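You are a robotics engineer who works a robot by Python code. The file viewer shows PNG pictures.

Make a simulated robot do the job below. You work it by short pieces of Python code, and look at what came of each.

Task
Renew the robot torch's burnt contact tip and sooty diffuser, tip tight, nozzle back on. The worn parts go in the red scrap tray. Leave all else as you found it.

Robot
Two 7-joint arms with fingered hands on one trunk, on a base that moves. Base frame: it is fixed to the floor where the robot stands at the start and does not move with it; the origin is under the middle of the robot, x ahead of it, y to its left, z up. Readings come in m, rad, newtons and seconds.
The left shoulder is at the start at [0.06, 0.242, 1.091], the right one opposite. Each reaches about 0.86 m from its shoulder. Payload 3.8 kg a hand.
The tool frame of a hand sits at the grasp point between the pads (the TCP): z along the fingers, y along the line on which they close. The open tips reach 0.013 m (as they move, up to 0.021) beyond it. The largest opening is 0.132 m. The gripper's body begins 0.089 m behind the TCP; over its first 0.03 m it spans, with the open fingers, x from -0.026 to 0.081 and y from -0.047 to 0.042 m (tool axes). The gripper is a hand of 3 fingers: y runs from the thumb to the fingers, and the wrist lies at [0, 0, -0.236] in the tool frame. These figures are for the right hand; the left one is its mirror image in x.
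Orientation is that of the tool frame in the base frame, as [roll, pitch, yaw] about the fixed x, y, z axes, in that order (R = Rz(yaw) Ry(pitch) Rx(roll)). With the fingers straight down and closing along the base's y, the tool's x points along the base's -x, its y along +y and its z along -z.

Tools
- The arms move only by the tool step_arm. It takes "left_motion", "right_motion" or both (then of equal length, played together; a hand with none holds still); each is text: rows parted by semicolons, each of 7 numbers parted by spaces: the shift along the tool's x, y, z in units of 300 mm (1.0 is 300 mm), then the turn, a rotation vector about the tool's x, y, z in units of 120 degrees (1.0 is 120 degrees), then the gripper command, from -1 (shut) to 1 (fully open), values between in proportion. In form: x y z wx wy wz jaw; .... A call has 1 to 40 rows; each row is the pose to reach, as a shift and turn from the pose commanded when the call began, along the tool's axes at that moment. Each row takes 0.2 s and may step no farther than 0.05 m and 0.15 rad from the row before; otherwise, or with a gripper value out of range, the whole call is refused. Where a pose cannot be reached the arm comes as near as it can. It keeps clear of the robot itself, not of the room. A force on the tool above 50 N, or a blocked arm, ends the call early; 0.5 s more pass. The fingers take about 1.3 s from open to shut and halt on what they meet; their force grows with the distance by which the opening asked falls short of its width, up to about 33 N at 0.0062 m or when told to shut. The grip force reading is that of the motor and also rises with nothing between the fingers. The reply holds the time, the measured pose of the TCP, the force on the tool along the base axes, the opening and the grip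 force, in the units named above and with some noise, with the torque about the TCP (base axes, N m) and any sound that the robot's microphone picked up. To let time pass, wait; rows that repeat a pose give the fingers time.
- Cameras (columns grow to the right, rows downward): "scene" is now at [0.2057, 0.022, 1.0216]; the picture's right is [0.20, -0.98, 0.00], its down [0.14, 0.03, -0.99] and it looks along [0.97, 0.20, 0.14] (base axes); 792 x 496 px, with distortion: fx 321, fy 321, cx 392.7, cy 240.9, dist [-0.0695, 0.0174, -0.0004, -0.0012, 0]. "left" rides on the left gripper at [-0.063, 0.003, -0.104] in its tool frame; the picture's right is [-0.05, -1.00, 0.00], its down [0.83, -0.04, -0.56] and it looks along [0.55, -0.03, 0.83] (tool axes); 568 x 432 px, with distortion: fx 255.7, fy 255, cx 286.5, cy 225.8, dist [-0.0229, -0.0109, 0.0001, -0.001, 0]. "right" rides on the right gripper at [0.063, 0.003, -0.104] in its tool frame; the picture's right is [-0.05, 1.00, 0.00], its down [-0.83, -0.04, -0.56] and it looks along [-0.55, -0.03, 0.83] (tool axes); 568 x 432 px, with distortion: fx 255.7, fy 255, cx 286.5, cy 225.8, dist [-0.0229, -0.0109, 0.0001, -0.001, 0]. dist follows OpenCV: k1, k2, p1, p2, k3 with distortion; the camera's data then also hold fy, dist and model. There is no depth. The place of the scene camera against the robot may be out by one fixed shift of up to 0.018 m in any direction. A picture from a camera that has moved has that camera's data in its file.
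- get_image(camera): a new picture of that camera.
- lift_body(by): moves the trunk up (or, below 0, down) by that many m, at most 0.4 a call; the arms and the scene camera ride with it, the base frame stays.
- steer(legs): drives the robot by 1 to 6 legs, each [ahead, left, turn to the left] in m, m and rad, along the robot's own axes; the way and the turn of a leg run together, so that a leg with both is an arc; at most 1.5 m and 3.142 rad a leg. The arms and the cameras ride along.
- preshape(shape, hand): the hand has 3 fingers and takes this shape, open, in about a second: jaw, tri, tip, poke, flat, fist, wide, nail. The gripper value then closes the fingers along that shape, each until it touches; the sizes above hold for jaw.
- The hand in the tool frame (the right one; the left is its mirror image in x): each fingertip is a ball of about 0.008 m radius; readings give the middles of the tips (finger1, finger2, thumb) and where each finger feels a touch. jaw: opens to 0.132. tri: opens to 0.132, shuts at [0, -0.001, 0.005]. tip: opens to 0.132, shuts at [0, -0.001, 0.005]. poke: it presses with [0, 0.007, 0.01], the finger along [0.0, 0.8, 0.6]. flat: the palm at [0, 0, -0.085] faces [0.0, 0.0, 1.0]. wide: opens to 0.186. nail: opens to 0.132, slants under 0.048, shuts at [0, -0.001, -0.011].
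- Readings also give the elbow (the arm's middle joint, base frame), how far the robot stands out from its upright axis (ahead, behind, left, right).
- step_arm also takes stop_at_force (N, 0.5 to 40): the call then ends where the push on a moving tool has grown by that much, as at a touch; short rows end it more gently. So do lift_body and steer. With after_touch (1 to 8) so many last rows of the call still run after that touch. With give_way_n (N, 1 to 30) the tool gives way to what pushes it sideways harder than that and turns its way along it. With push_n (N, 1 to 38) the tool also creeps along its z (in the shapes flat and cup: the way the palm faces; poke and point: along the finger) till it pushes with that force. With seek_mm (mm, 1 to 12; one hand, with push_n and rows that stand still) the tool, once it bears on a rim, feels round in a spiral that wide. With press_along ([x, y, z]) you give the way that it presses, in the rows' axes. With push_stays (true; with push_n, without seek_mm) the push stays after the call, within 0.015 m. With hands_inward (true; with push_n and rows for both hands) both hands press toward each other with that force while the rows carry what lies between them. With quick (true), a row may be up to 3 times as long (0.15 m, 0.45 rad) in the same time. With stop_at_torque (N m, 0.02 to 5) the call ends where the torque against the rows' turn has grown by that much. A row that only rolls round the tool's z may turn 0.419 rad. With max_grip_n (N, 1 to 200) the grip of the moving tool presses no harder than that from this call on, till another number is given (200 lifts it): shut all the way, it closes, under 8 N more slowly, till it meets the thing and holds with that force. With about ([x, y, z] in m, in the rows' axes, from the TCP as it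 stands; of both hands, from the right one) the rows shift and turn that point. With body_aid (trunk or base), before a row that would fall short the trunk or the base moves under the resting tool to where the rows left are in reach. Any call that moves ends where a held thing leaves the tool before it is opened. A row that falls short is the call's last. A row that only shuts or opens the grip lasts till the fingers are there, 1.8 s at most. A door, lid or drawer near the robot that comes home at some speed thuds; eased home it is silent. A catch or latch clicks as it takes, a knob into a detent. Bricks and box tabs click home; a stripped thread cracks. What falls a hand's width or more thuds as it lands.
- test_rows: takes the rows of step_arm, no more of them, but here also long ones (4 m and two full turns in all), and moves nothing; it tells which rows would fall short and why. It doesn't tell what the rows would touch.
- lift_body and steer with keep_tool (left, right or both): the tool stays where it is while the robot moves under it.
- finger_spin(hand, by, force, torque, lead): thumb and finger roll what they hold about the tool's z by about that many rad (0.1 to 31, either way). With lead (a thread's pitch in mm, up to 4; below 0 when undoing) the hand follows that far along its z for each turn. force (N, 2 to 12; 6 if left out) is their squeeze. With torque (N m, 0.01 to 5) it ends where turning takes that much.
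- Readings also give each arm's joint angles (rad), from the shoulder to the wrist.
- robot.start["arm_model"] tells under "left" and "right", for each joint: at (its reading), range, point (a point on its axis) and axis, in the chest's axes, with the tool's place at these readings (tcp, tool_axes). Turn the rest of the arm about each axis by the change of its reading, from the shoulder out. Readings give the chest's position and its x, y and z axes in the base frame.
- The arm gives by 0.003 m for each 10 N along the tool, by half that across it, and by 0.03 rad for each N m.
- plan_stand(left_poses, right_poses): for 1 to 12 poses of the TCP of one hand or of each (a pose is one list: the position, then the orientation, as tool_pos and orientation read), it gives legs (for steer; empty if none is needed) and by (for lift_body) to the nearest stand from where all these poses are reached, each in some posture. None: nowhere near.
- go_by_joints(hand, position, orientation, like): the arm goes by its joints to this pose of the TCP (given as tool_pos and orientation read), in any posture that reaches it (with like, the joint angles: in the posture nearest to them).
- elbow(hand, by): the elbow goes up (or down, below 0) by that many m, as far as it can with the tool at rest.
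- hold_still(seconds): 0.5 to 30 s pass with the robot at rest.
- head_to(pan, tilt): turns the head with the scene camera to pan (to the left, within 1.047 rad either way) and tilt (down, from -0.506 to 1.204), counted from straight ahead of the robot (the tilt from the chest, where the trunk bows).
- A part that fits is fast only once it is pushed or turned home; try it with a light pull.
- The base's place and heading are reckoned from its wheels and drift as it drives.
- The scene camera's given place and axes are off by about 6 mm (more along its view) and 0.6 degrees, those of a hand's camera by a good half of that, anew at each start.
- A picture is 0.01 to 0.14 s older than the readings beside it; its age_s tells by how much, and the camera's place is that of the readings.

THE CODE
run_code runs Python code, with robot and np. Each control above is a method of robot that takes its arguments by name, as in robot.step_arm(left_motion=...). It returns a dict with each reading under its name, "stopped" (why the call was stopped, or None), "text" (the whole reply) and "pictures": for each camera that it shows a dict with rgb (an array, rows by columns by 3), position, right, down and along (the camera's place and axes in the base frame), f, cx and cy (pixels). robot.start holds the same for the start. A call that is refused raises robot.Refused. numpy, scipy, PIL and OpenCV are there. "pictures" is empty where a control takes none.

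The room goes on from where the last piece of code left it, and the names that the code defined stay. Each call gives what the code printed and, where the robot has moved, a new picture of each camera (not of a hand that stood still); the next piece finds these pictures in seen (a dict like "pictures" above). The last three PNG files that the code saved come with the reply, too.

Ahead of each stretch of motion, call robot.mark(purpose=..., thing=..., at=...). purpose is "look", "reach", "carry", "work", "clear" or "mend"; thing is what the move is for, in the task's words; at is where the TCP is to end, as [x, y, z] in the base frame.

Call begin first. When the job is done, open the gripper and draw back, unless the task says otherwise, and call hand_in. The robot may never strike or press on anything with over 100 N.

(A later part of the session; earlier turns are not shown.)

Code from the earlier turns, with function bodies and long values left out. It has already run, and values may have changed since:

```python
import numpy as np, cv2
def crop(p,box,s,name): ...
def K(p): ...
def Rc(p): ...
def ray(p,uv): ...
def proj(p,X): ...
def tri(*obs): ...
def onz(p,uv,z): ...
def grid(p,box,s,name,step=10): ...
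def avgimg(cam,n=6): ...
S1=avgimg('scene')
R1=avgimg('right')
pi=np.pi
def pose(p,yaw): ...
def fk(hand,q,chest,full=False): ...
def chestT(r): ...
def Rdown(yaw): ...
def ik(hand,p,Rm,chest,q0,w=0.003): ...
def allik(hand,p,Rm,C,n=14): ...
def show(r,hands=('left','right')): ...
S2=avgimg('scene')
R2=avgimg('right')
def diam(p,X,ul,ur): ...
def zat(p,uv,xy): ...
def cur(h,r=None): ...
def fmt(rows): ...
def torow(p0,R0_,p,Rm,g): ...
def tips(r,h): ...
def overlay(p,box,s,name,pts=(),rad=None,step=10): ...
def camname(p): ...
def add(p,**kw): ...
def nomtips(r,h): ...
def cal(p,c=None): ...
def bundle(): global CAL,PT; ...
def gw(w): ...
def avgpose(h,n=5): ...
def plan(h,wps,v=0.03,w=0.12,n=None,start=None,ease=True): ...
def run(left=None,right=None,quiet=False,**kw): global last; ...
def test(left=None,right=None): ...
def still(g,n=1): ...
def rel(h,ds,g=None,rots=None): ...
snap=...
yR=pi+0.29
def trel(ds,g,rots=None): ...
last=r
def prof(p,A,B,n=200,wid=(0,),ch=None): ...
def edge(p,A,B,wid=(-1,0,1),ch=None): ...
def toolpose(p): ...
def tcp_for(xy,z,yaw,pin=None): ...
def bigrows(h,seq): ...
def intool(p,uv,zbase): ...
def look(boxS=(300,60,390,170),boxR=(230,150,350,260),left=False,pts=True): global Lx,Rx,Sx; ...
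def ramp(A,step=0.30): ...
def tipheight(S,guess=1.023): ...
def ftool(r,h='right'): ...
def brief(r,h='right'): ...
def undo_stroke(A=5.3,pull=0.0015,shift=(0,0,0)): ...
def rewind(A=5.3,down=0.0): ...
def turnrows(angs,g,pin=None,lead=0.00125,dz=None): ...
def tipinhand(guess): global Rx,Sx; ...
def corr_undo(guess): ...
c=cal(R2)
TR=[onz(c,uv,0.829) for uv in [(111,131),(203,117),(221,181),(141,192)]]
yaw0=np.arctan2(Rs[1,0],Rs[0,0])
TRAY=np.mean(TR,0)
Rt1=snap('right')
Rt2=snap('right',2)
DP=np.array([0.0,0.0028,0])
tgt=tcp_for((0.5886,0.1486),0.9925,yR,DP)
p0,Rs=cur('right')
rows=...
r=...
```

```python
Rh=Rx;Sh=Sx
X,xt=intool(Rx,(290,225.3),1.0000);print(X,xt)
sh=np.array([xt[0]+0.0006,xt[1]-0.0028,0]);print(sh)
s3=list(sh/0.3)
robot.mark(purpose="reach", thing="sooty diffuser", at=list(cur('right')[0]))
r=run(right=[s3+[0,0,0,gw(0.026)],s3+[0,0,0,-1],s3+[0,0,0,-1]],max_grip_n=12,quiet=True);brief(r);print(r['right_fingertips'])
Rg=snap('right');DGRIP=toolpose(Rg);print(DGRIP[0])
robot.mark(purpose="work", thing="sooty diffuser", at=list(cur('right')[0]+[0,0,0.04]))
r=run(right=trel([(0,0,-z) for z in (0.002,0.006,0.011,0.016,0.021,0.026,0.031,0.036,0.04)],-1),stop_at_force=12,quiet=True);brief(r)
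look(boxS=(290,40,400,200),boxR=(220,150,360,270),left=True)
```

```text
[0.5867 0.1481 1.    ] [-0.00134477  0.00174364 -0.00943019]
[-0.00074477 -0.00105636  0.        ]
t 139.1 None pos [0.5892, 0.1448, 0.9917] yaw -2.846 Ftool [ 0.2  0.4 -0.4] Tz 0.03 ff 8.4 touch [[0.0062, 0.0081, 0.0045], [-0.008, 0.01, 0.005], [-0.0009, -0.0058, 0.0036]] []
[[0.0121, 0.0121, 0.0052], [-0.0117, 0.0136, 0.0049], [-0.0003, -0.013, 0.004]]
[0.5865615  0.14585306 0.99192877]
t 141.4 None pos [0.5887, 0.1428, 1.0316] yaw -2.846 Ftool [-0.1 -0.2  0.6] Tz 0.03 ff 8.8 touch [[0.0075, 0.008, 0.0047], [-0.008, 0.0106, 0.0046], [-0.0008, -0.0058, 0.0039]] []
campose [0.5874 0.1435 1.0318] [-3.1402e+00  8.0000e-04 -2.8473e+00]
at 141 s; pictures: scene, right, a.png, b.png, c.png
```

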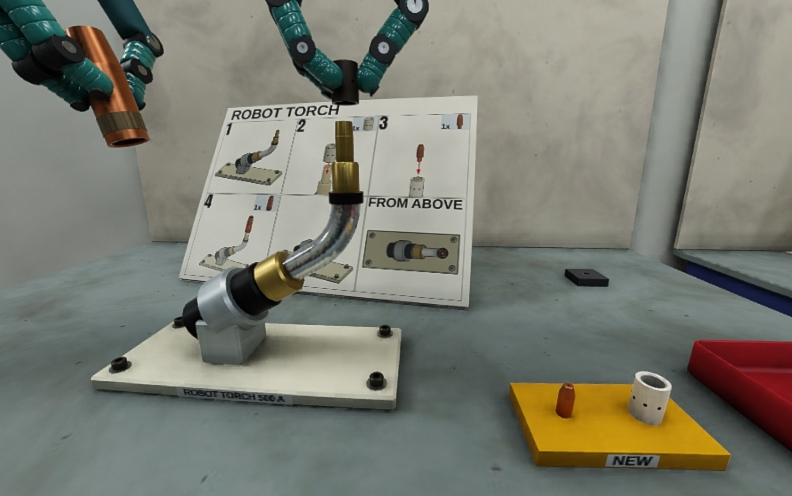

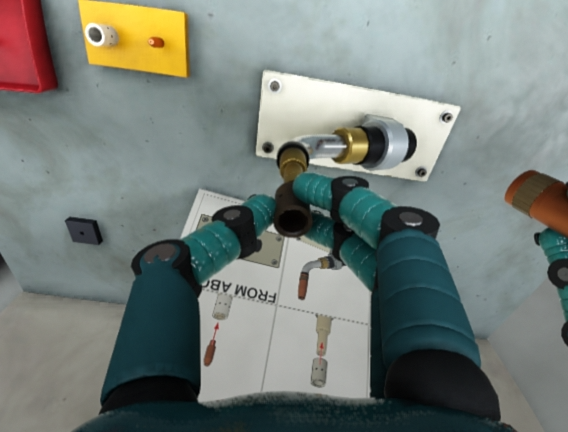

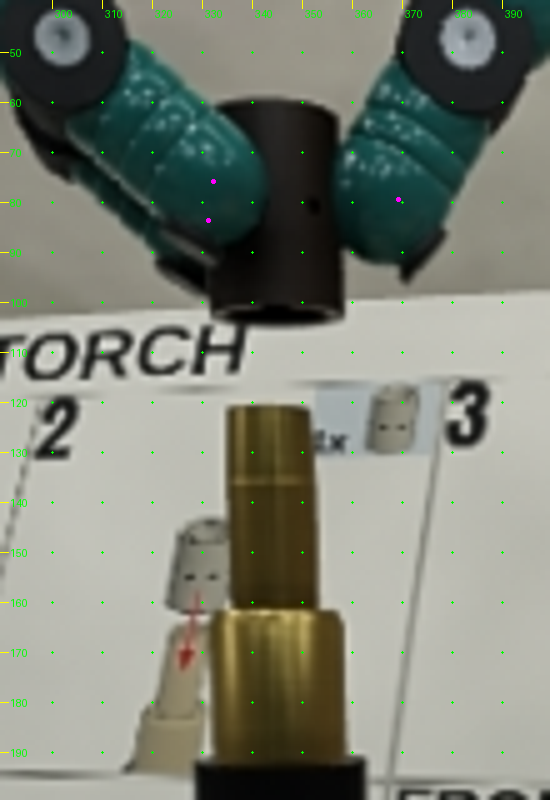

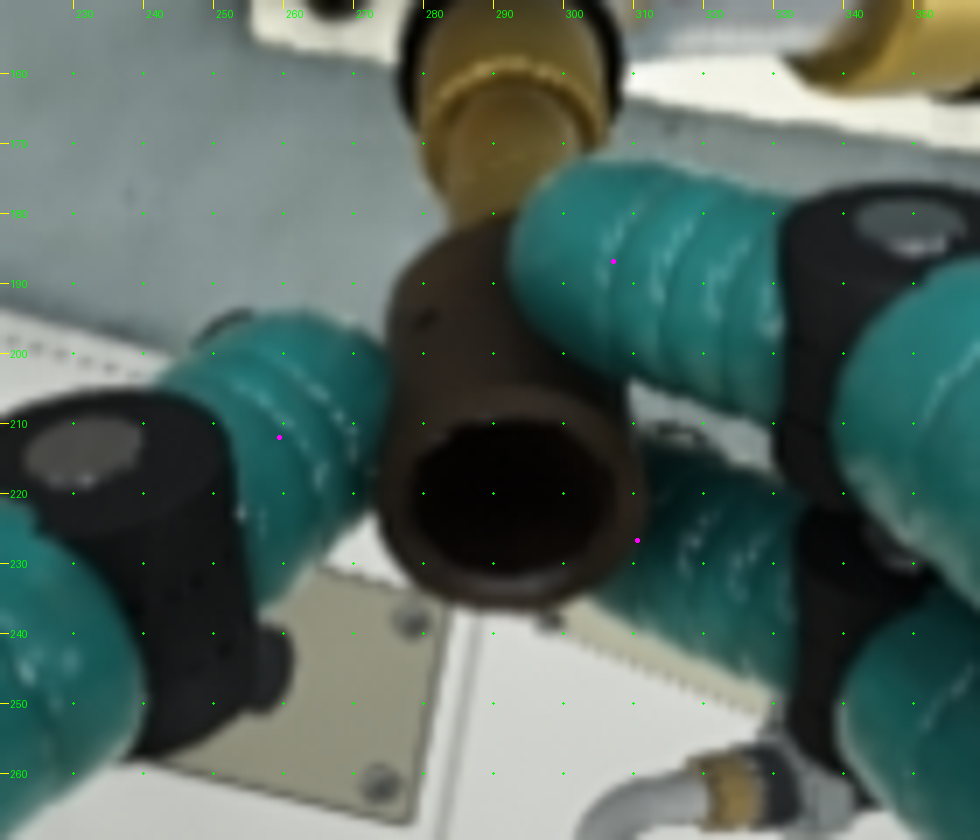

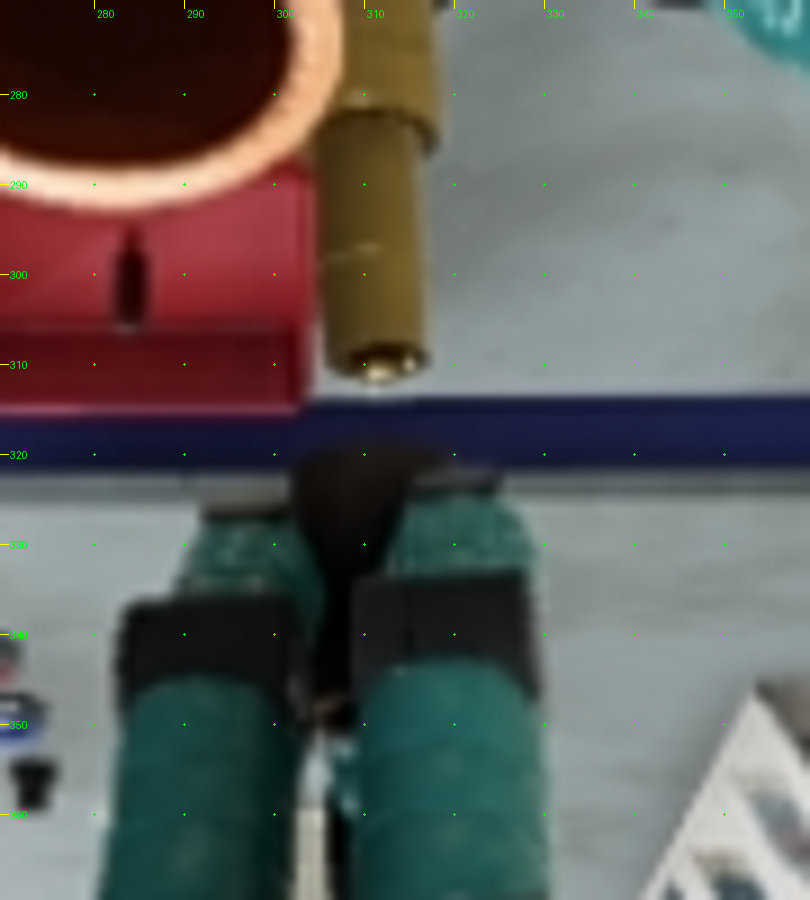

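```python
Sbare=Sx;Lbare=Lx
p0,Rs=cur('right')
rows=plan('right',[((0.583,0.08,1.03),yR-0.05,-1),((0.558,-0.15,0.90),pi,-1),((0.552,-0.183,0.86),pi,-1),((0.552,-0.183,0.828),pi,-1)],v=0.03)
print(len(rows))
if test(right=rows):
    robot.mark(purpose="carry", thing="sooty diffuser", at=[0.552,-0.183,0.828])
    r=run(right=rows,quiet=True);brief(r)
    if r['stopped'] is None:
        robot.mark(purpose="clear", thing="sooty diffuser", at=[0.552,-0.183,0.828])
        r=run(right=still(gw(0.028),1),quiet=True);brief(r)
```

```text
18
every row is in reach
right fingertips at the last pose, as now bent (base frame): [[0.539, -0.17, 0.824], [0.563, -0.168, 0.824], [0.551, -0.195, 0.825]]
t 145.5 None pos [0.5513, -0.1809, 0.8288] yaw -3.141 Ftool [-0.  -0.6 -0.5] Tz -0.02 ff 8.1 touch [[0.0073, 0.0081, 0.0051], [-0.0078, 0.0099, 0.0058], [-0.0007, -0.0057, 0.0043]] []
t 147.0 None pos [0.5513, -0.181, 0.8293] yaw -3.141 Ftool [-0.3 -1.  -1.7] Tz 0.0 ff 0.2 touch [[0.012, 0.039, -0.0014], None, None] []
at 147 s; pictures: scene, right
```

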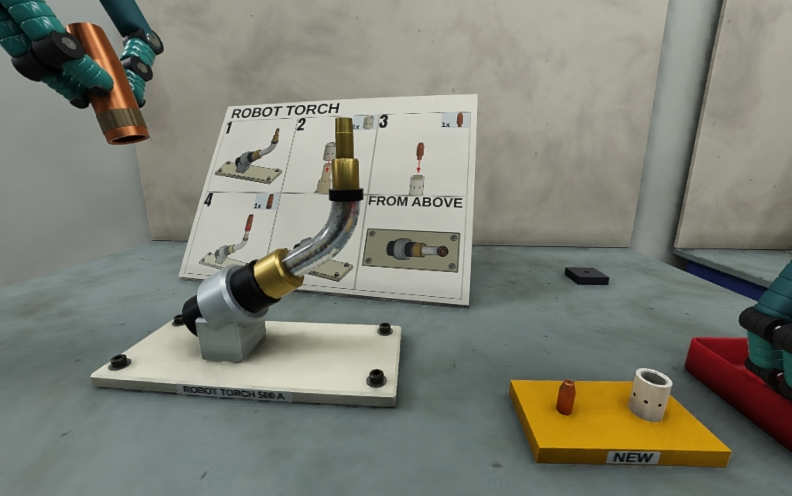

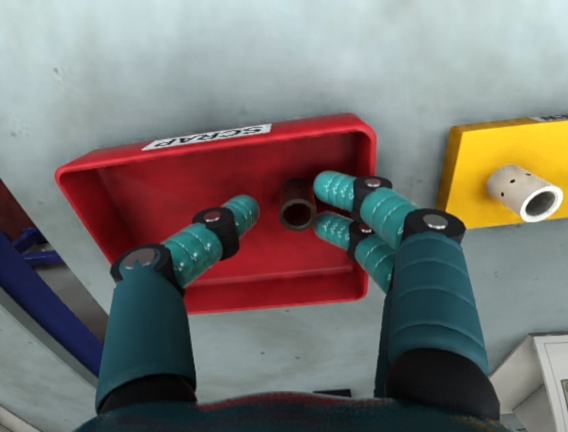

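```python
Rt3=snap('right');print(intool(Rt3,(540.5,204),0.8378))
ND=np.array([0.546,-0.0608])
tgt=tcp_for(ND,0.858,yR,DP)
p0,Rs=cur('right')
rows=plan('right',[(p0+[0,-0.002,0.03],pi,gw(0.028)),((0.55,-0.13,0.875),pi+0.12,gw(0.03)),(tgt+[0,-0.01,0.012],yR,gw(0.032)),(tgt,yR,gw(0.032))],v=0.025)
print(len(rows))
if test(right=rows):
    robot.mark(purpose="reach", thing="new diffuser", at=list(tgt))
    r=run(right=rows,quiet=True);brief(r)
    Sx=snap('scene');Rx=snap('right')
    overlay(cal(Sx),(530,280,740,450),5,'a.png',list(tips(last,'right'))+[PT['dt'],PT['tt']])
    overlay(cal(Rx),(220,120,420,270),6,'b.png',list(tips(last,'right'))+[PT['dt'],PT['tt']])
```

```text
(array([ 0.546 , -0.062 ,  0.8378]), array([ 0.00425662,  0.11851629, -0.00968761]))
8
every row is in reach
right fingertips at the last pose, as now bent (base frame): [[0.529, -0.047, 0.853], [0.552, -0.04, 0.853], [0.553, -0.086, 0.854]]
t 149.0 None pos [0.5469, -0.0642, 0.8575] yaw -2.855 Ftool [-0.1  0.6  0.8] Tz -0.01 ff 0.1 touch None []
at 149 s; pictures: scene, right, a.png, b.png
```

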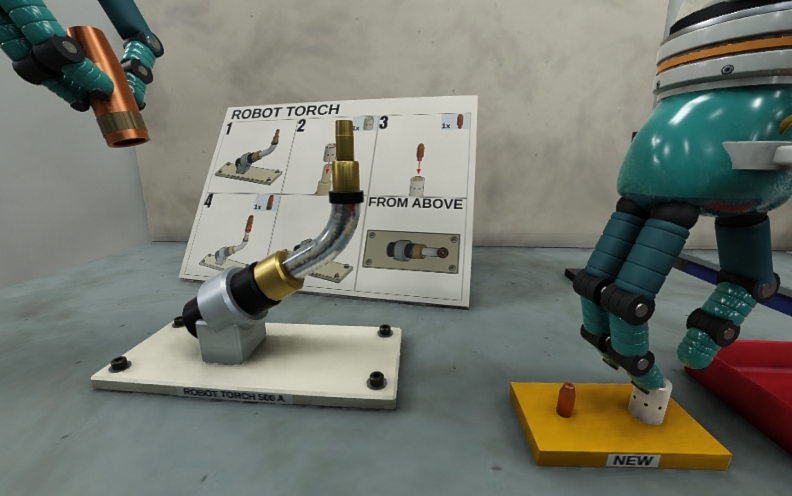

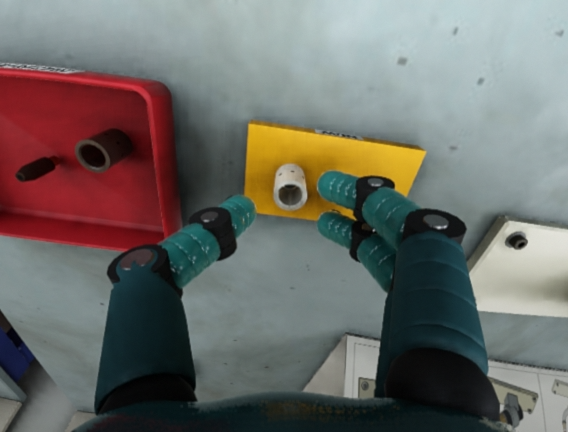

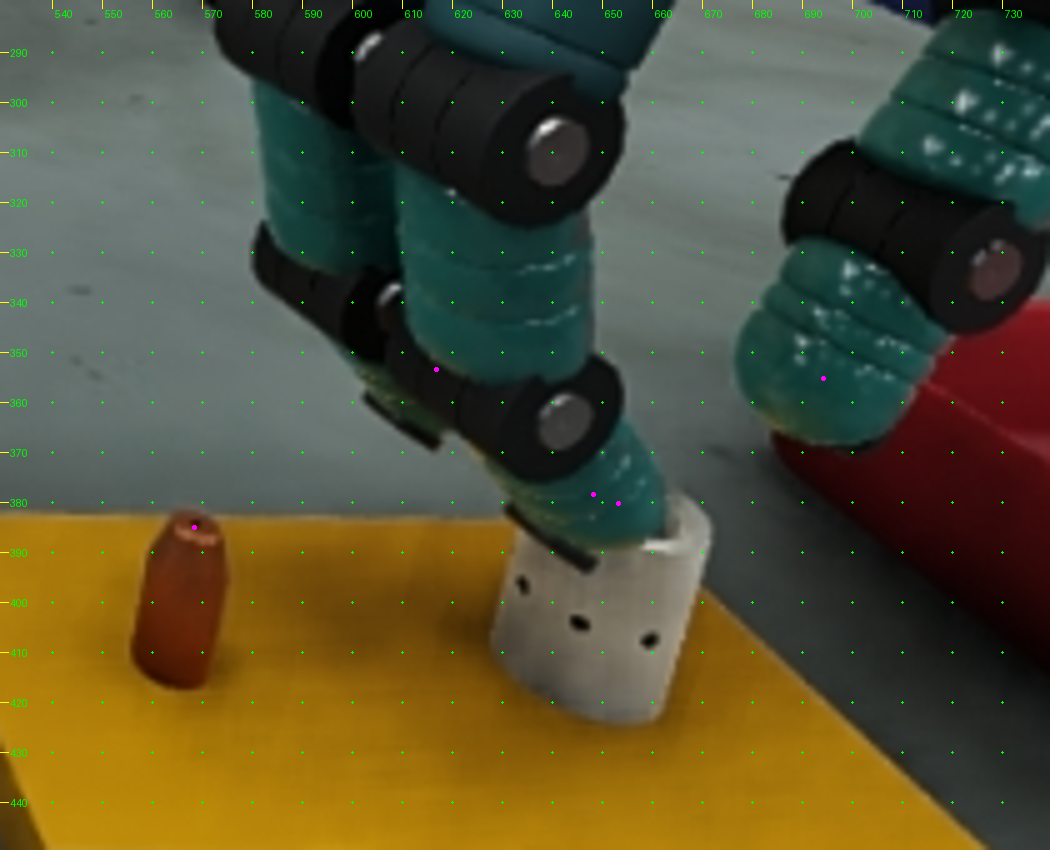

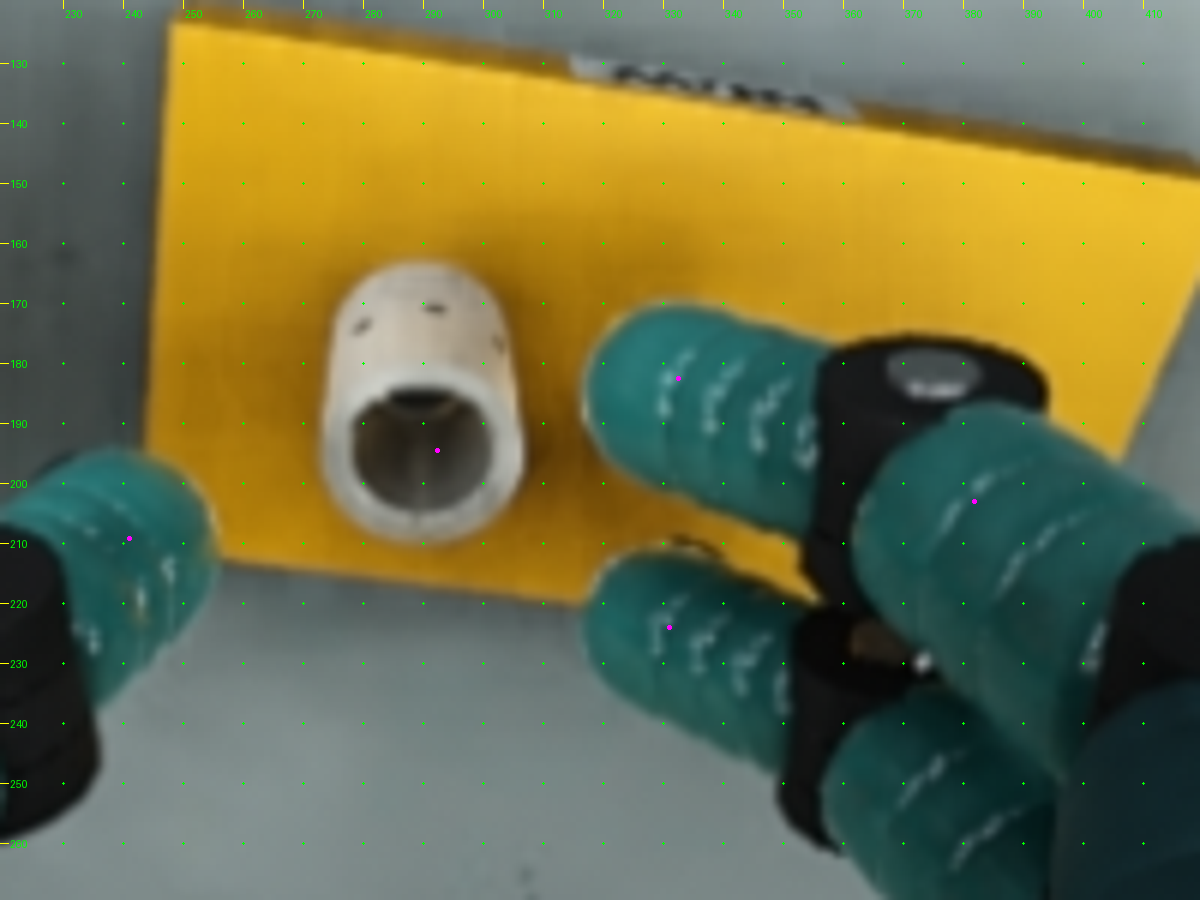

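```python
Rnd=Rx
def ray_tool(p,uv,zt):
    pt,Rt=toolpose(p);o,d=ray(cal(p),uv);o=Rt.T@(o-pt);d=Rt.T@d;return o+d*(zt-o[2])/d[2]
ref=ray_tool(Rx,(292.8,220.6),-0.0055);print('natural centre',ref)
X,xt=intool(Rx,(290,194.7),0.8378);print(X,xt)
dz=xt[2]+0.0058
d=np.array([xt[0]-ref[0],xt[1]-ref[1],dz]);print(d)
robot.mark(purpose="reach", thing="new diffuser", at=[0.5465,-0.0645,0.832])
r=run(right=trel([d*[0.5,0.5,0.2],d*[1,1,0.55],d*[1,1,0.87],d,d,d],[gw(0.031),gw(0.03),gw(0.028),gw(0.026),-1,-1]),max_grip_n=12,quiet=True);brief(r);print(r['right_fingertips'])
Rg2=snap('right');overlay(cal(Rg2),(220,150,360,270),7,'a.png',list(tips(last,'right')))
```

```text
natural centre [-0.00133924  0.00314414 -0.0055    ]
[ 0.5464 -0.0622  0.8378] [-0.00017285  0.00208478  0.01979011]
[ 0.0011664  -0.00105936  0.02559011]
t 151.6 None pos [0.5464, -0.0646, 0.8326] yaw -2.855 Ftool [-0.5 -0.4 -0.9] Tz 0.0 ff 9.3 touch [[0.0072, 0.0081, 0.005], [-0.0082, 0.0096, 0.0054], [-0.0012, -0.0067, 0.0041]] []
[[0.0119, 0.0119, 0.0054], [-0.0124, 0.0134, 0.0053], [0.0, -0.0125, 0.0037]]
at 152 s; pictures: scene, right, a.png
```

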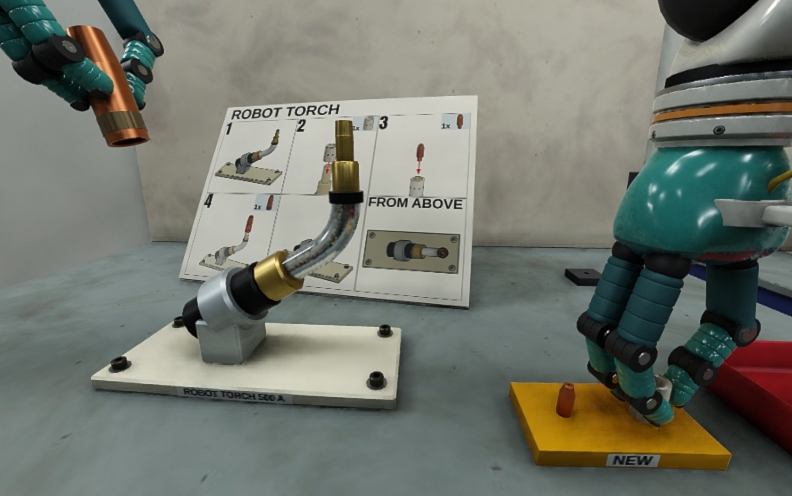

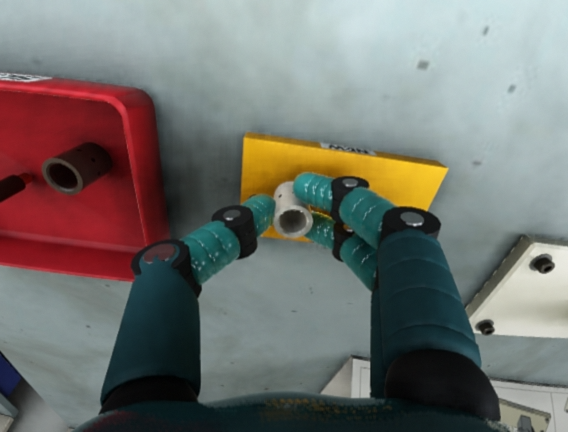

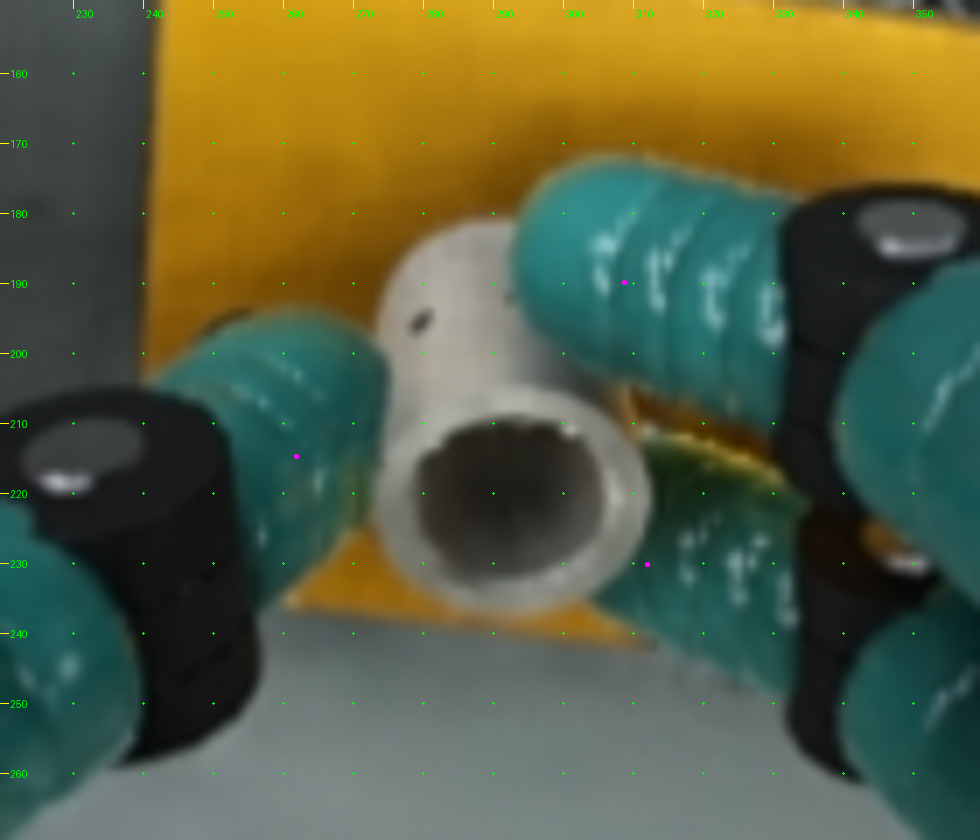

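```python
p0,Rs=cur('right')
tgt=np.array([0.5885,0.1452,1.0255])
rows=plan('right',[(p0+[0,0,0.012],Rs,-1),(p0+[0,0,0.035],yR,-1),((0.57,0.02,0.99),yR,-1),((0.587,0.115,1.04),yR,-1),(tgt+[0,0,0.008],yR,-1),(tgt,yR,-1)],v=0.022)
print(len(rows))
if test(right=rows):
    robot.mark(purpose="carry", thing="new diffuser", at=list(tgt))
    r=run(right=rows,quiet=True);brief(r)
    look(boxS=(300,60,390,170),boxR=(240,140,350,250),left=True,pts=False)
```

```text
19
every row is in reach
right fingertips at the last pose, as now bent (base frame): [[0.573, 0.152, 1.02], [0.596, 0.161, 1.02], [0.592, 0.131, 1.021]]
t 155.8 None pos [0.5882, 0.145, 1.0262] yaw -2.855 Ftool [-0. -1.  1.] Tz 0.01 ff 12.3 touch [[0.0062, 0.0073, 0.005], [-0.0082, 0.0086, 0.0052], [-0.0007, -0.0075, 0.0037]] []
campose [0.5864 0.1441 1.0237] [ 3.1396 -0.005  -2.8575]
at 156 s; pictures: scene, right, a.png, b.png, c.png
```

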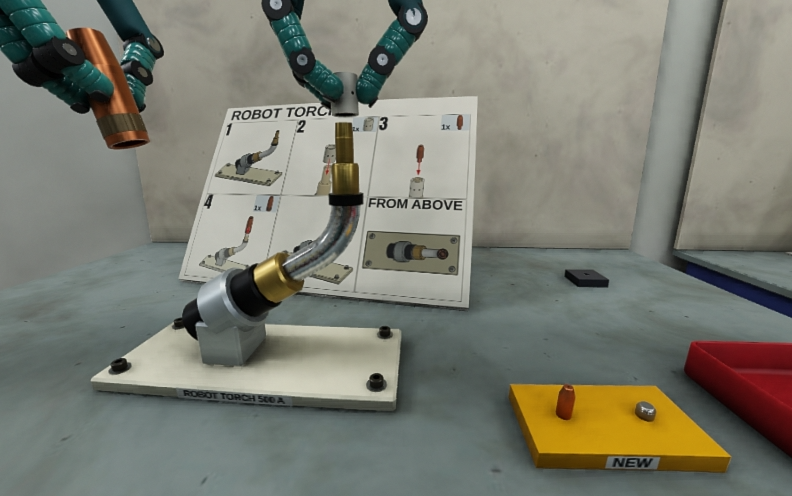

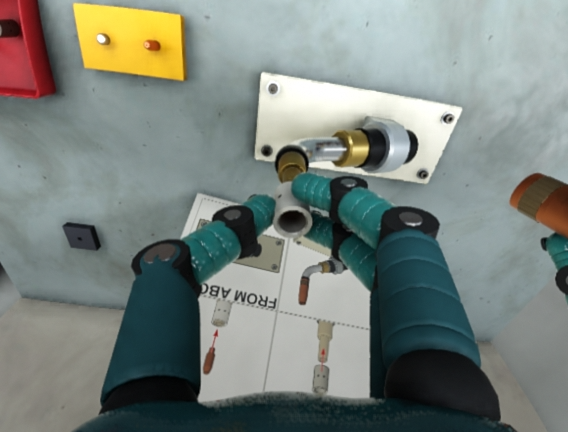

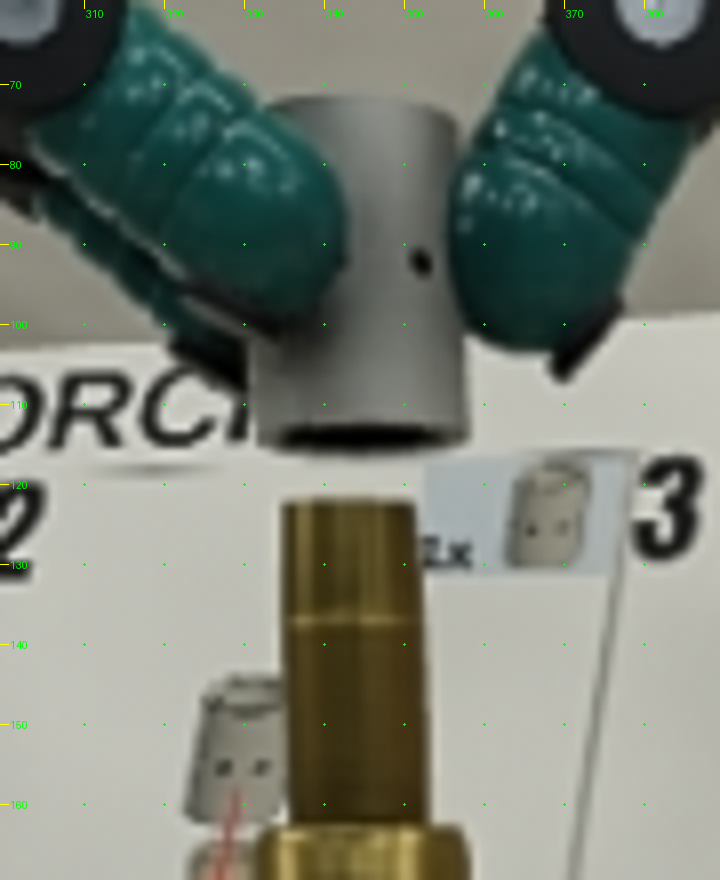

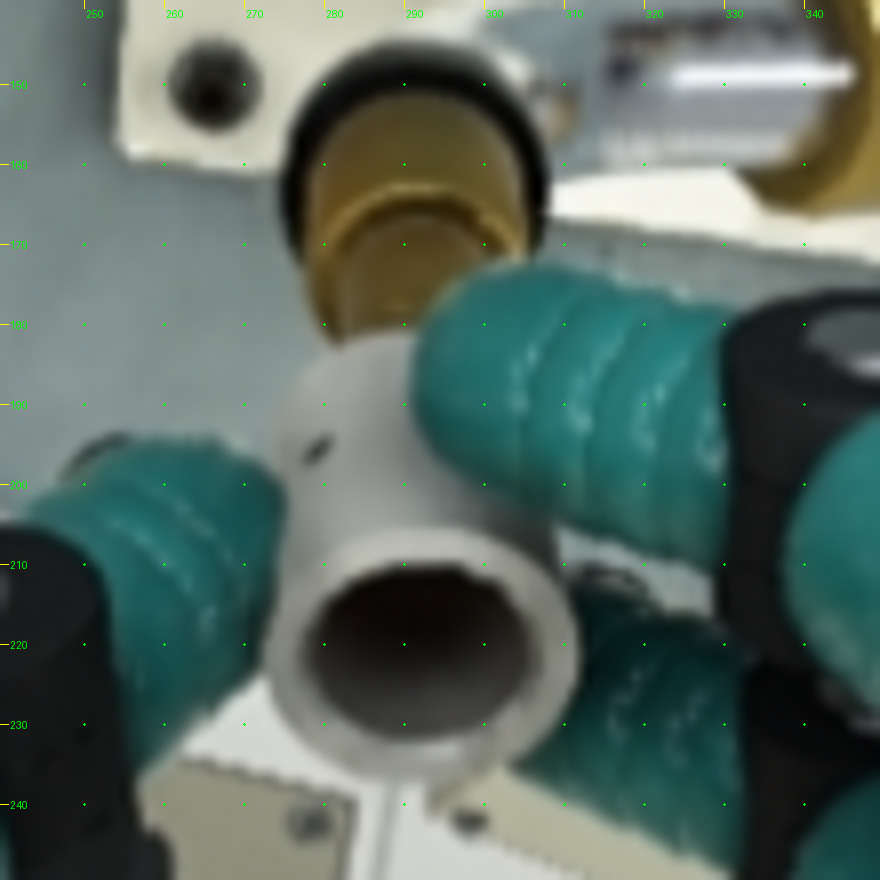

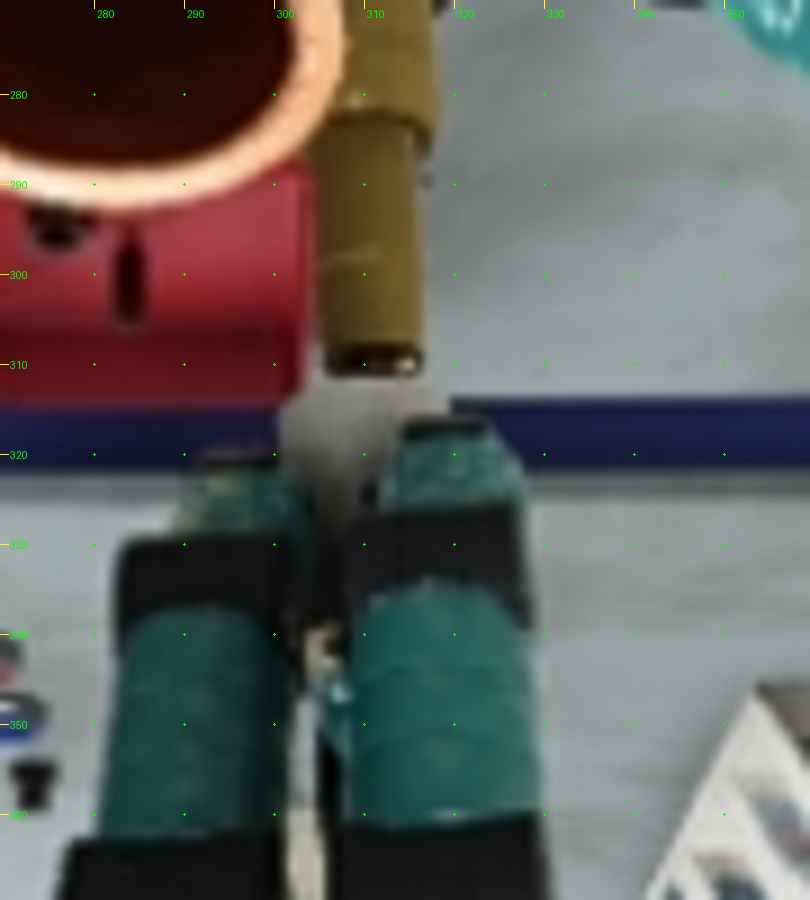

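```python
def solve2(dS,dL,z=1.003):
    """pixel offsets (part minus post) in scene and left camera -> base xy offset"""
    X=np.array([0.5882,0.1484,z]);J=[]
    for c in (cal(Sx),cal(Lx)):
        u=proj(c,X);J.append([(proj(c,X+[.001,0,0])-u)[0],(proj(c,X+[0,.001,0])-u)[0]])
    return np.linalg.solve(np.array(J),[dS,dL])*0.001
off=solve2(1.95,-1.1);print(off)
d=np.r_[-off,-0.0025]
robot.mark(purpose="carry", thing="new diffuser", at=list(cur('right')[0]+d))
r=run(right=rel('right',[d*0.6,d]),quiet=True);brief(r)
look(boxS=(315,90,375,150),boxR=(240,140,350,250),pts=False);Lx=snap('left');grid(Lx,(285,285,335,335),16,'c.png')
```

```text
[-0.00091606 -0.0017097 ]
t 156.5 None pos [0.5892, 0.1458, 1.0227] yaw -2.855 Ftool [-0.4 -0.1  0.1] Tz 0.02 ff 11.9 touch [[0.0071, 0.0068, 0.004], [-0.009, 0.009, 0.0052], [-0.001, -0.0069, 0.0034]] []
campose [0.5878 0.1466 1.0213] [ 3.1398 -0.0059 -2.8553]
at 157 s; pictures: scene, a.png, b.png, c.png
```

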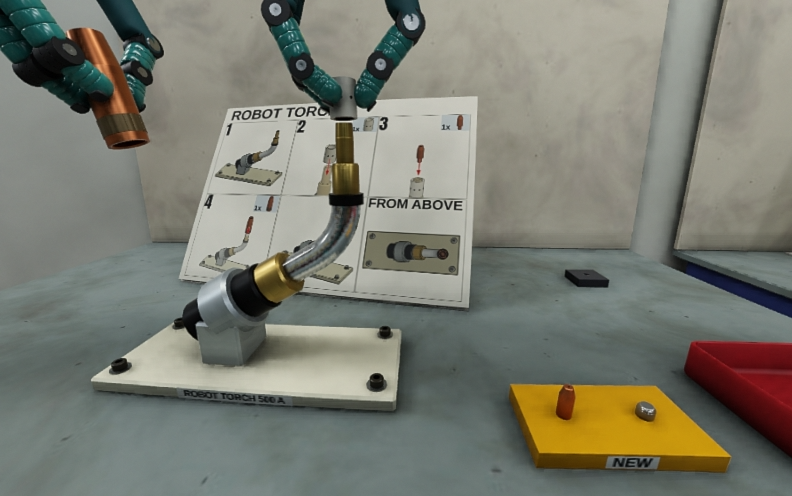

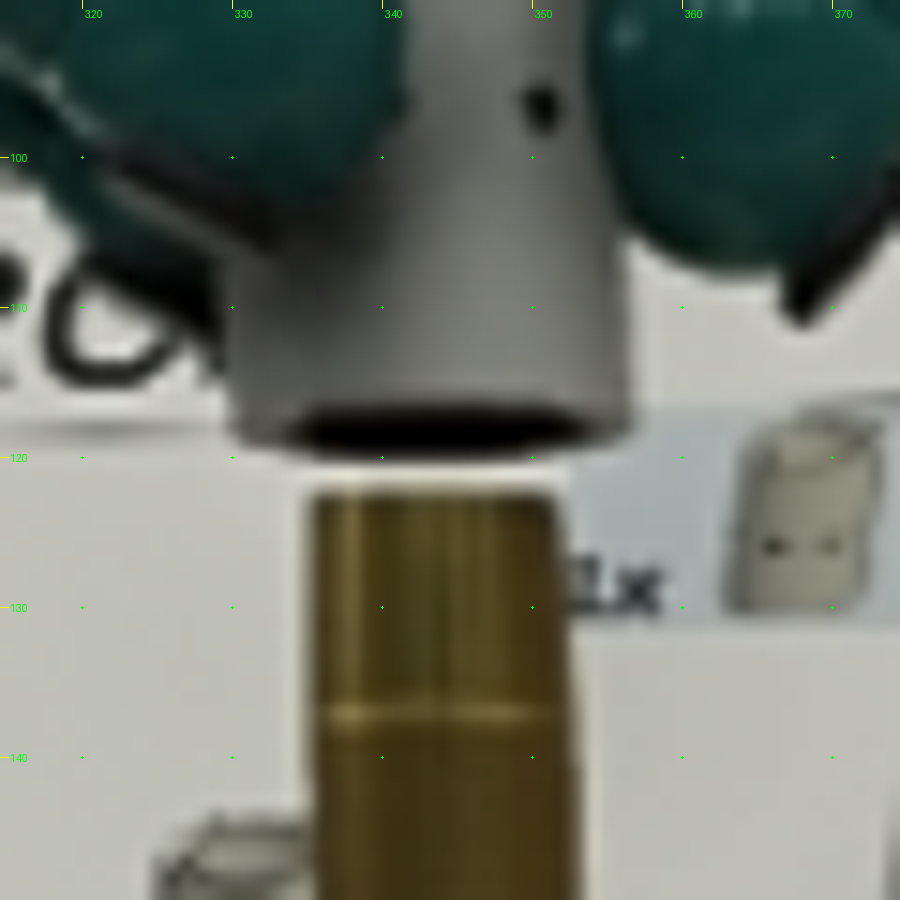

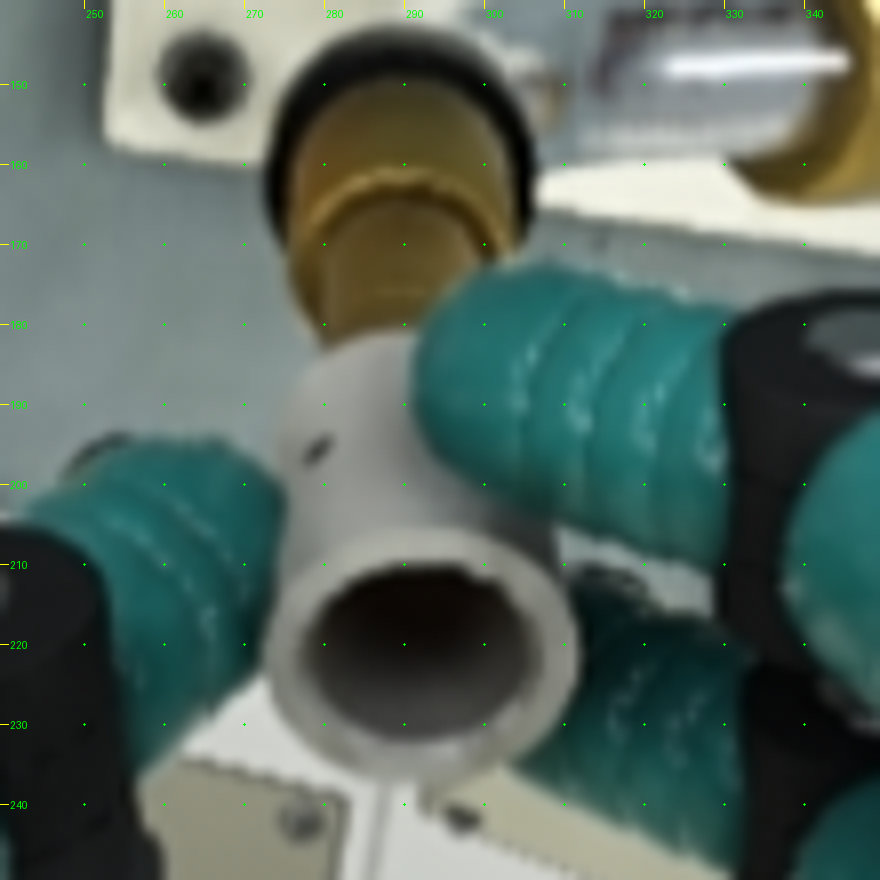

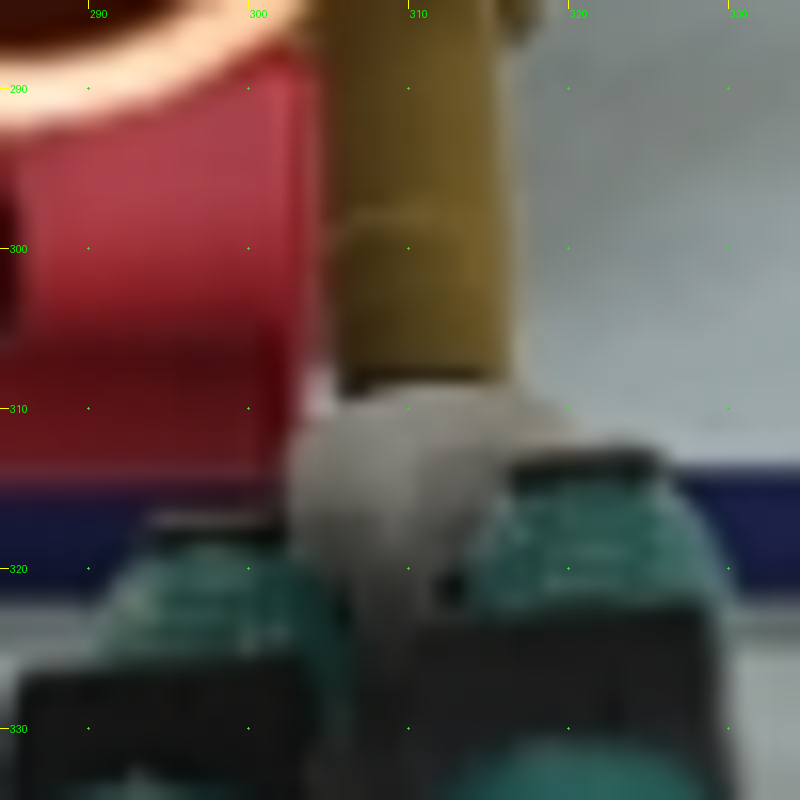

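```python
robot.mark(purpose="work", thing="new diffuser", at=list(cur('right')[0]+[0,0,-0.031]))
zs=[0.001,0.003,0.005,0.008,0.012,0.016,0.02,0.024,0.027,0.029,0.031,0.0325,0.034]
r=run(right=rel('right',[(-0.0005,-0.0001,-z) for z in zs]),stop_at_force=6,quiet=True);brief(r)
look(boxS=(300,90,390,200),boxR=(240,150,350,260),pts=False)
```

```text
t 159.4 None pos [0.5875, 0.1458, 0.9922] yaw -2.856 Ftool [-1.   0.2 -5. ] Tz 0.01 ff 11.7 touch [[0.0069, 0.0071, 0.0046], [-0.008, 0.0088, 0.0055], [-0.0014, -0.007, 0.0044]] []
campose [0.5873 0.1451 0.9898] [ 3.1393e+00 -2.5000e-03 -2.8566e+00]
at 159 s; pictures: scene, right, a.png, b.png
```

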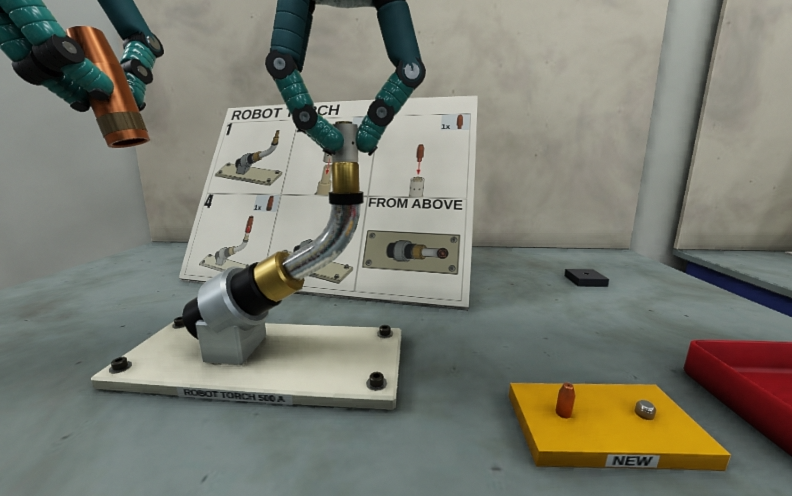

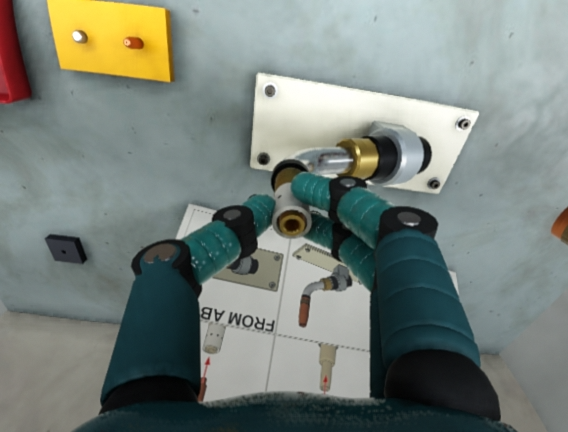

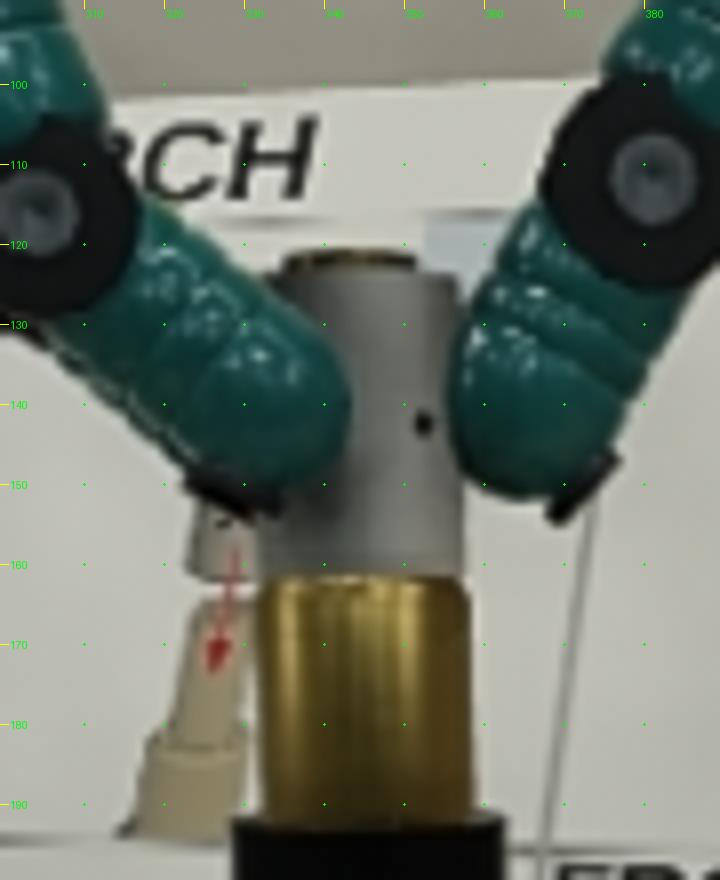

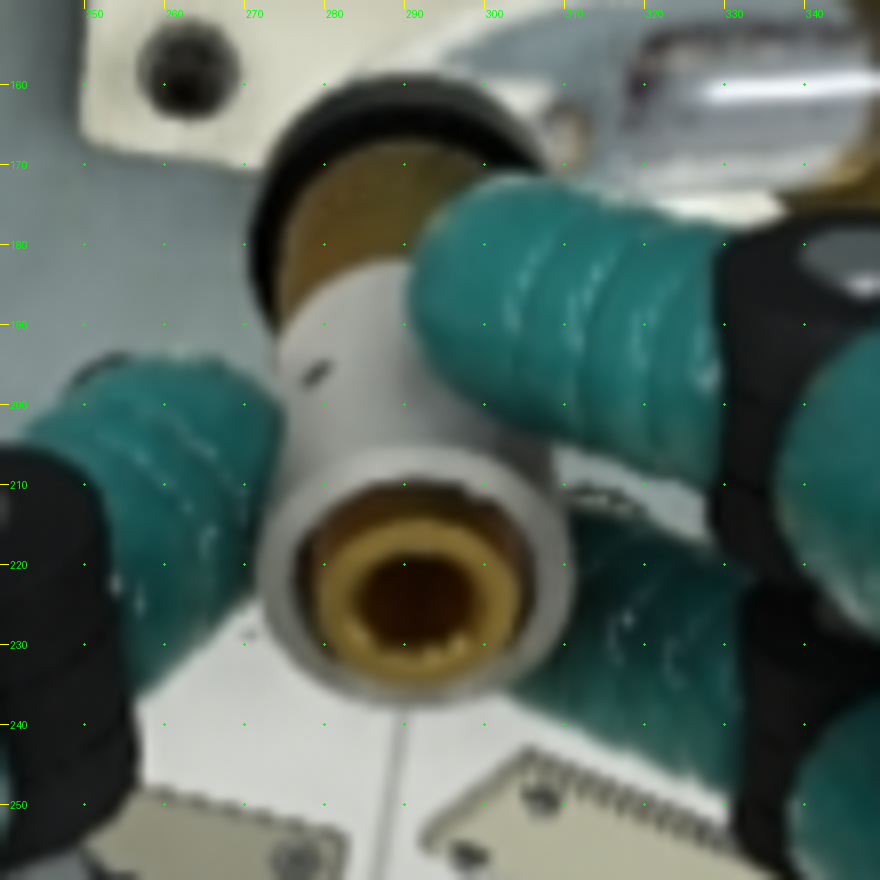

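```python
robot.mark(purpose="clear", thing="new diffuser", at=list(cur('right')[0]+[0,0,0.03]))
r=run(right=still(gw(0.03),1),quiet=True);brief(r)
yP=4.3
NT=np.array([0.5413,-0.0078])
tgt=tcp_for(NT,0.853,yP)
p0,Rs=cur('right')
rows=plan('right',[(p0+[0,0,0.02],yR,gw(0.03)),(p0+[-0.003,-0.03,0.038],yR+0.1,gw(0.028)),((0.56,0.03,0.97),yR+0.5,gw(0.024)),(tgt+[0,0,0.03],yP,gw(0.022)),(tgt,yP,gw(0.022))],v=0.025)
print(len(rows))
if test(right=rows):
    robot.mark(purpose="reach", thing="new contact tip", at=list(tgt))
    r=run(right=rows,quiet=True);brief(r)
    Sx=snap('scene');Rx=snap('right')
    overlay(cal(Sx),(500,300,660,440),6,'a.png',list(tips(last,'right'))+[PT['tt']])
    overlay(cal(Rx),(230,140,350,250),8,'b.png',list(tips(last,'right'))+[PT['tt']])
    grid(Sx,(310,105,380,205),9,'c.png')
```

```text
t 160.9 None pos [0.5874, 0.1458, 0.9921] yaw -2.856 Ftool [-0.4 -0.4  0.3] Tz -0.01 ff 0.1 touch None []
15
every row is in reach
right fingertips at the last pose, as now bent (base frame): [[0.52, -0.005, 0.845], [0.53, 0.017, 0.845], [0.568, -0.012, 0.846]]
t 164.4 None pos [0.5461, -0.0026, 0.8508] yaw -1.978 Ftool [ 0.6 -0.1 -1. ] Tz 0.01 ff 0.1 touch None []
at 164 s; pictures: scene, right, a.png, b.png, c.png
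```

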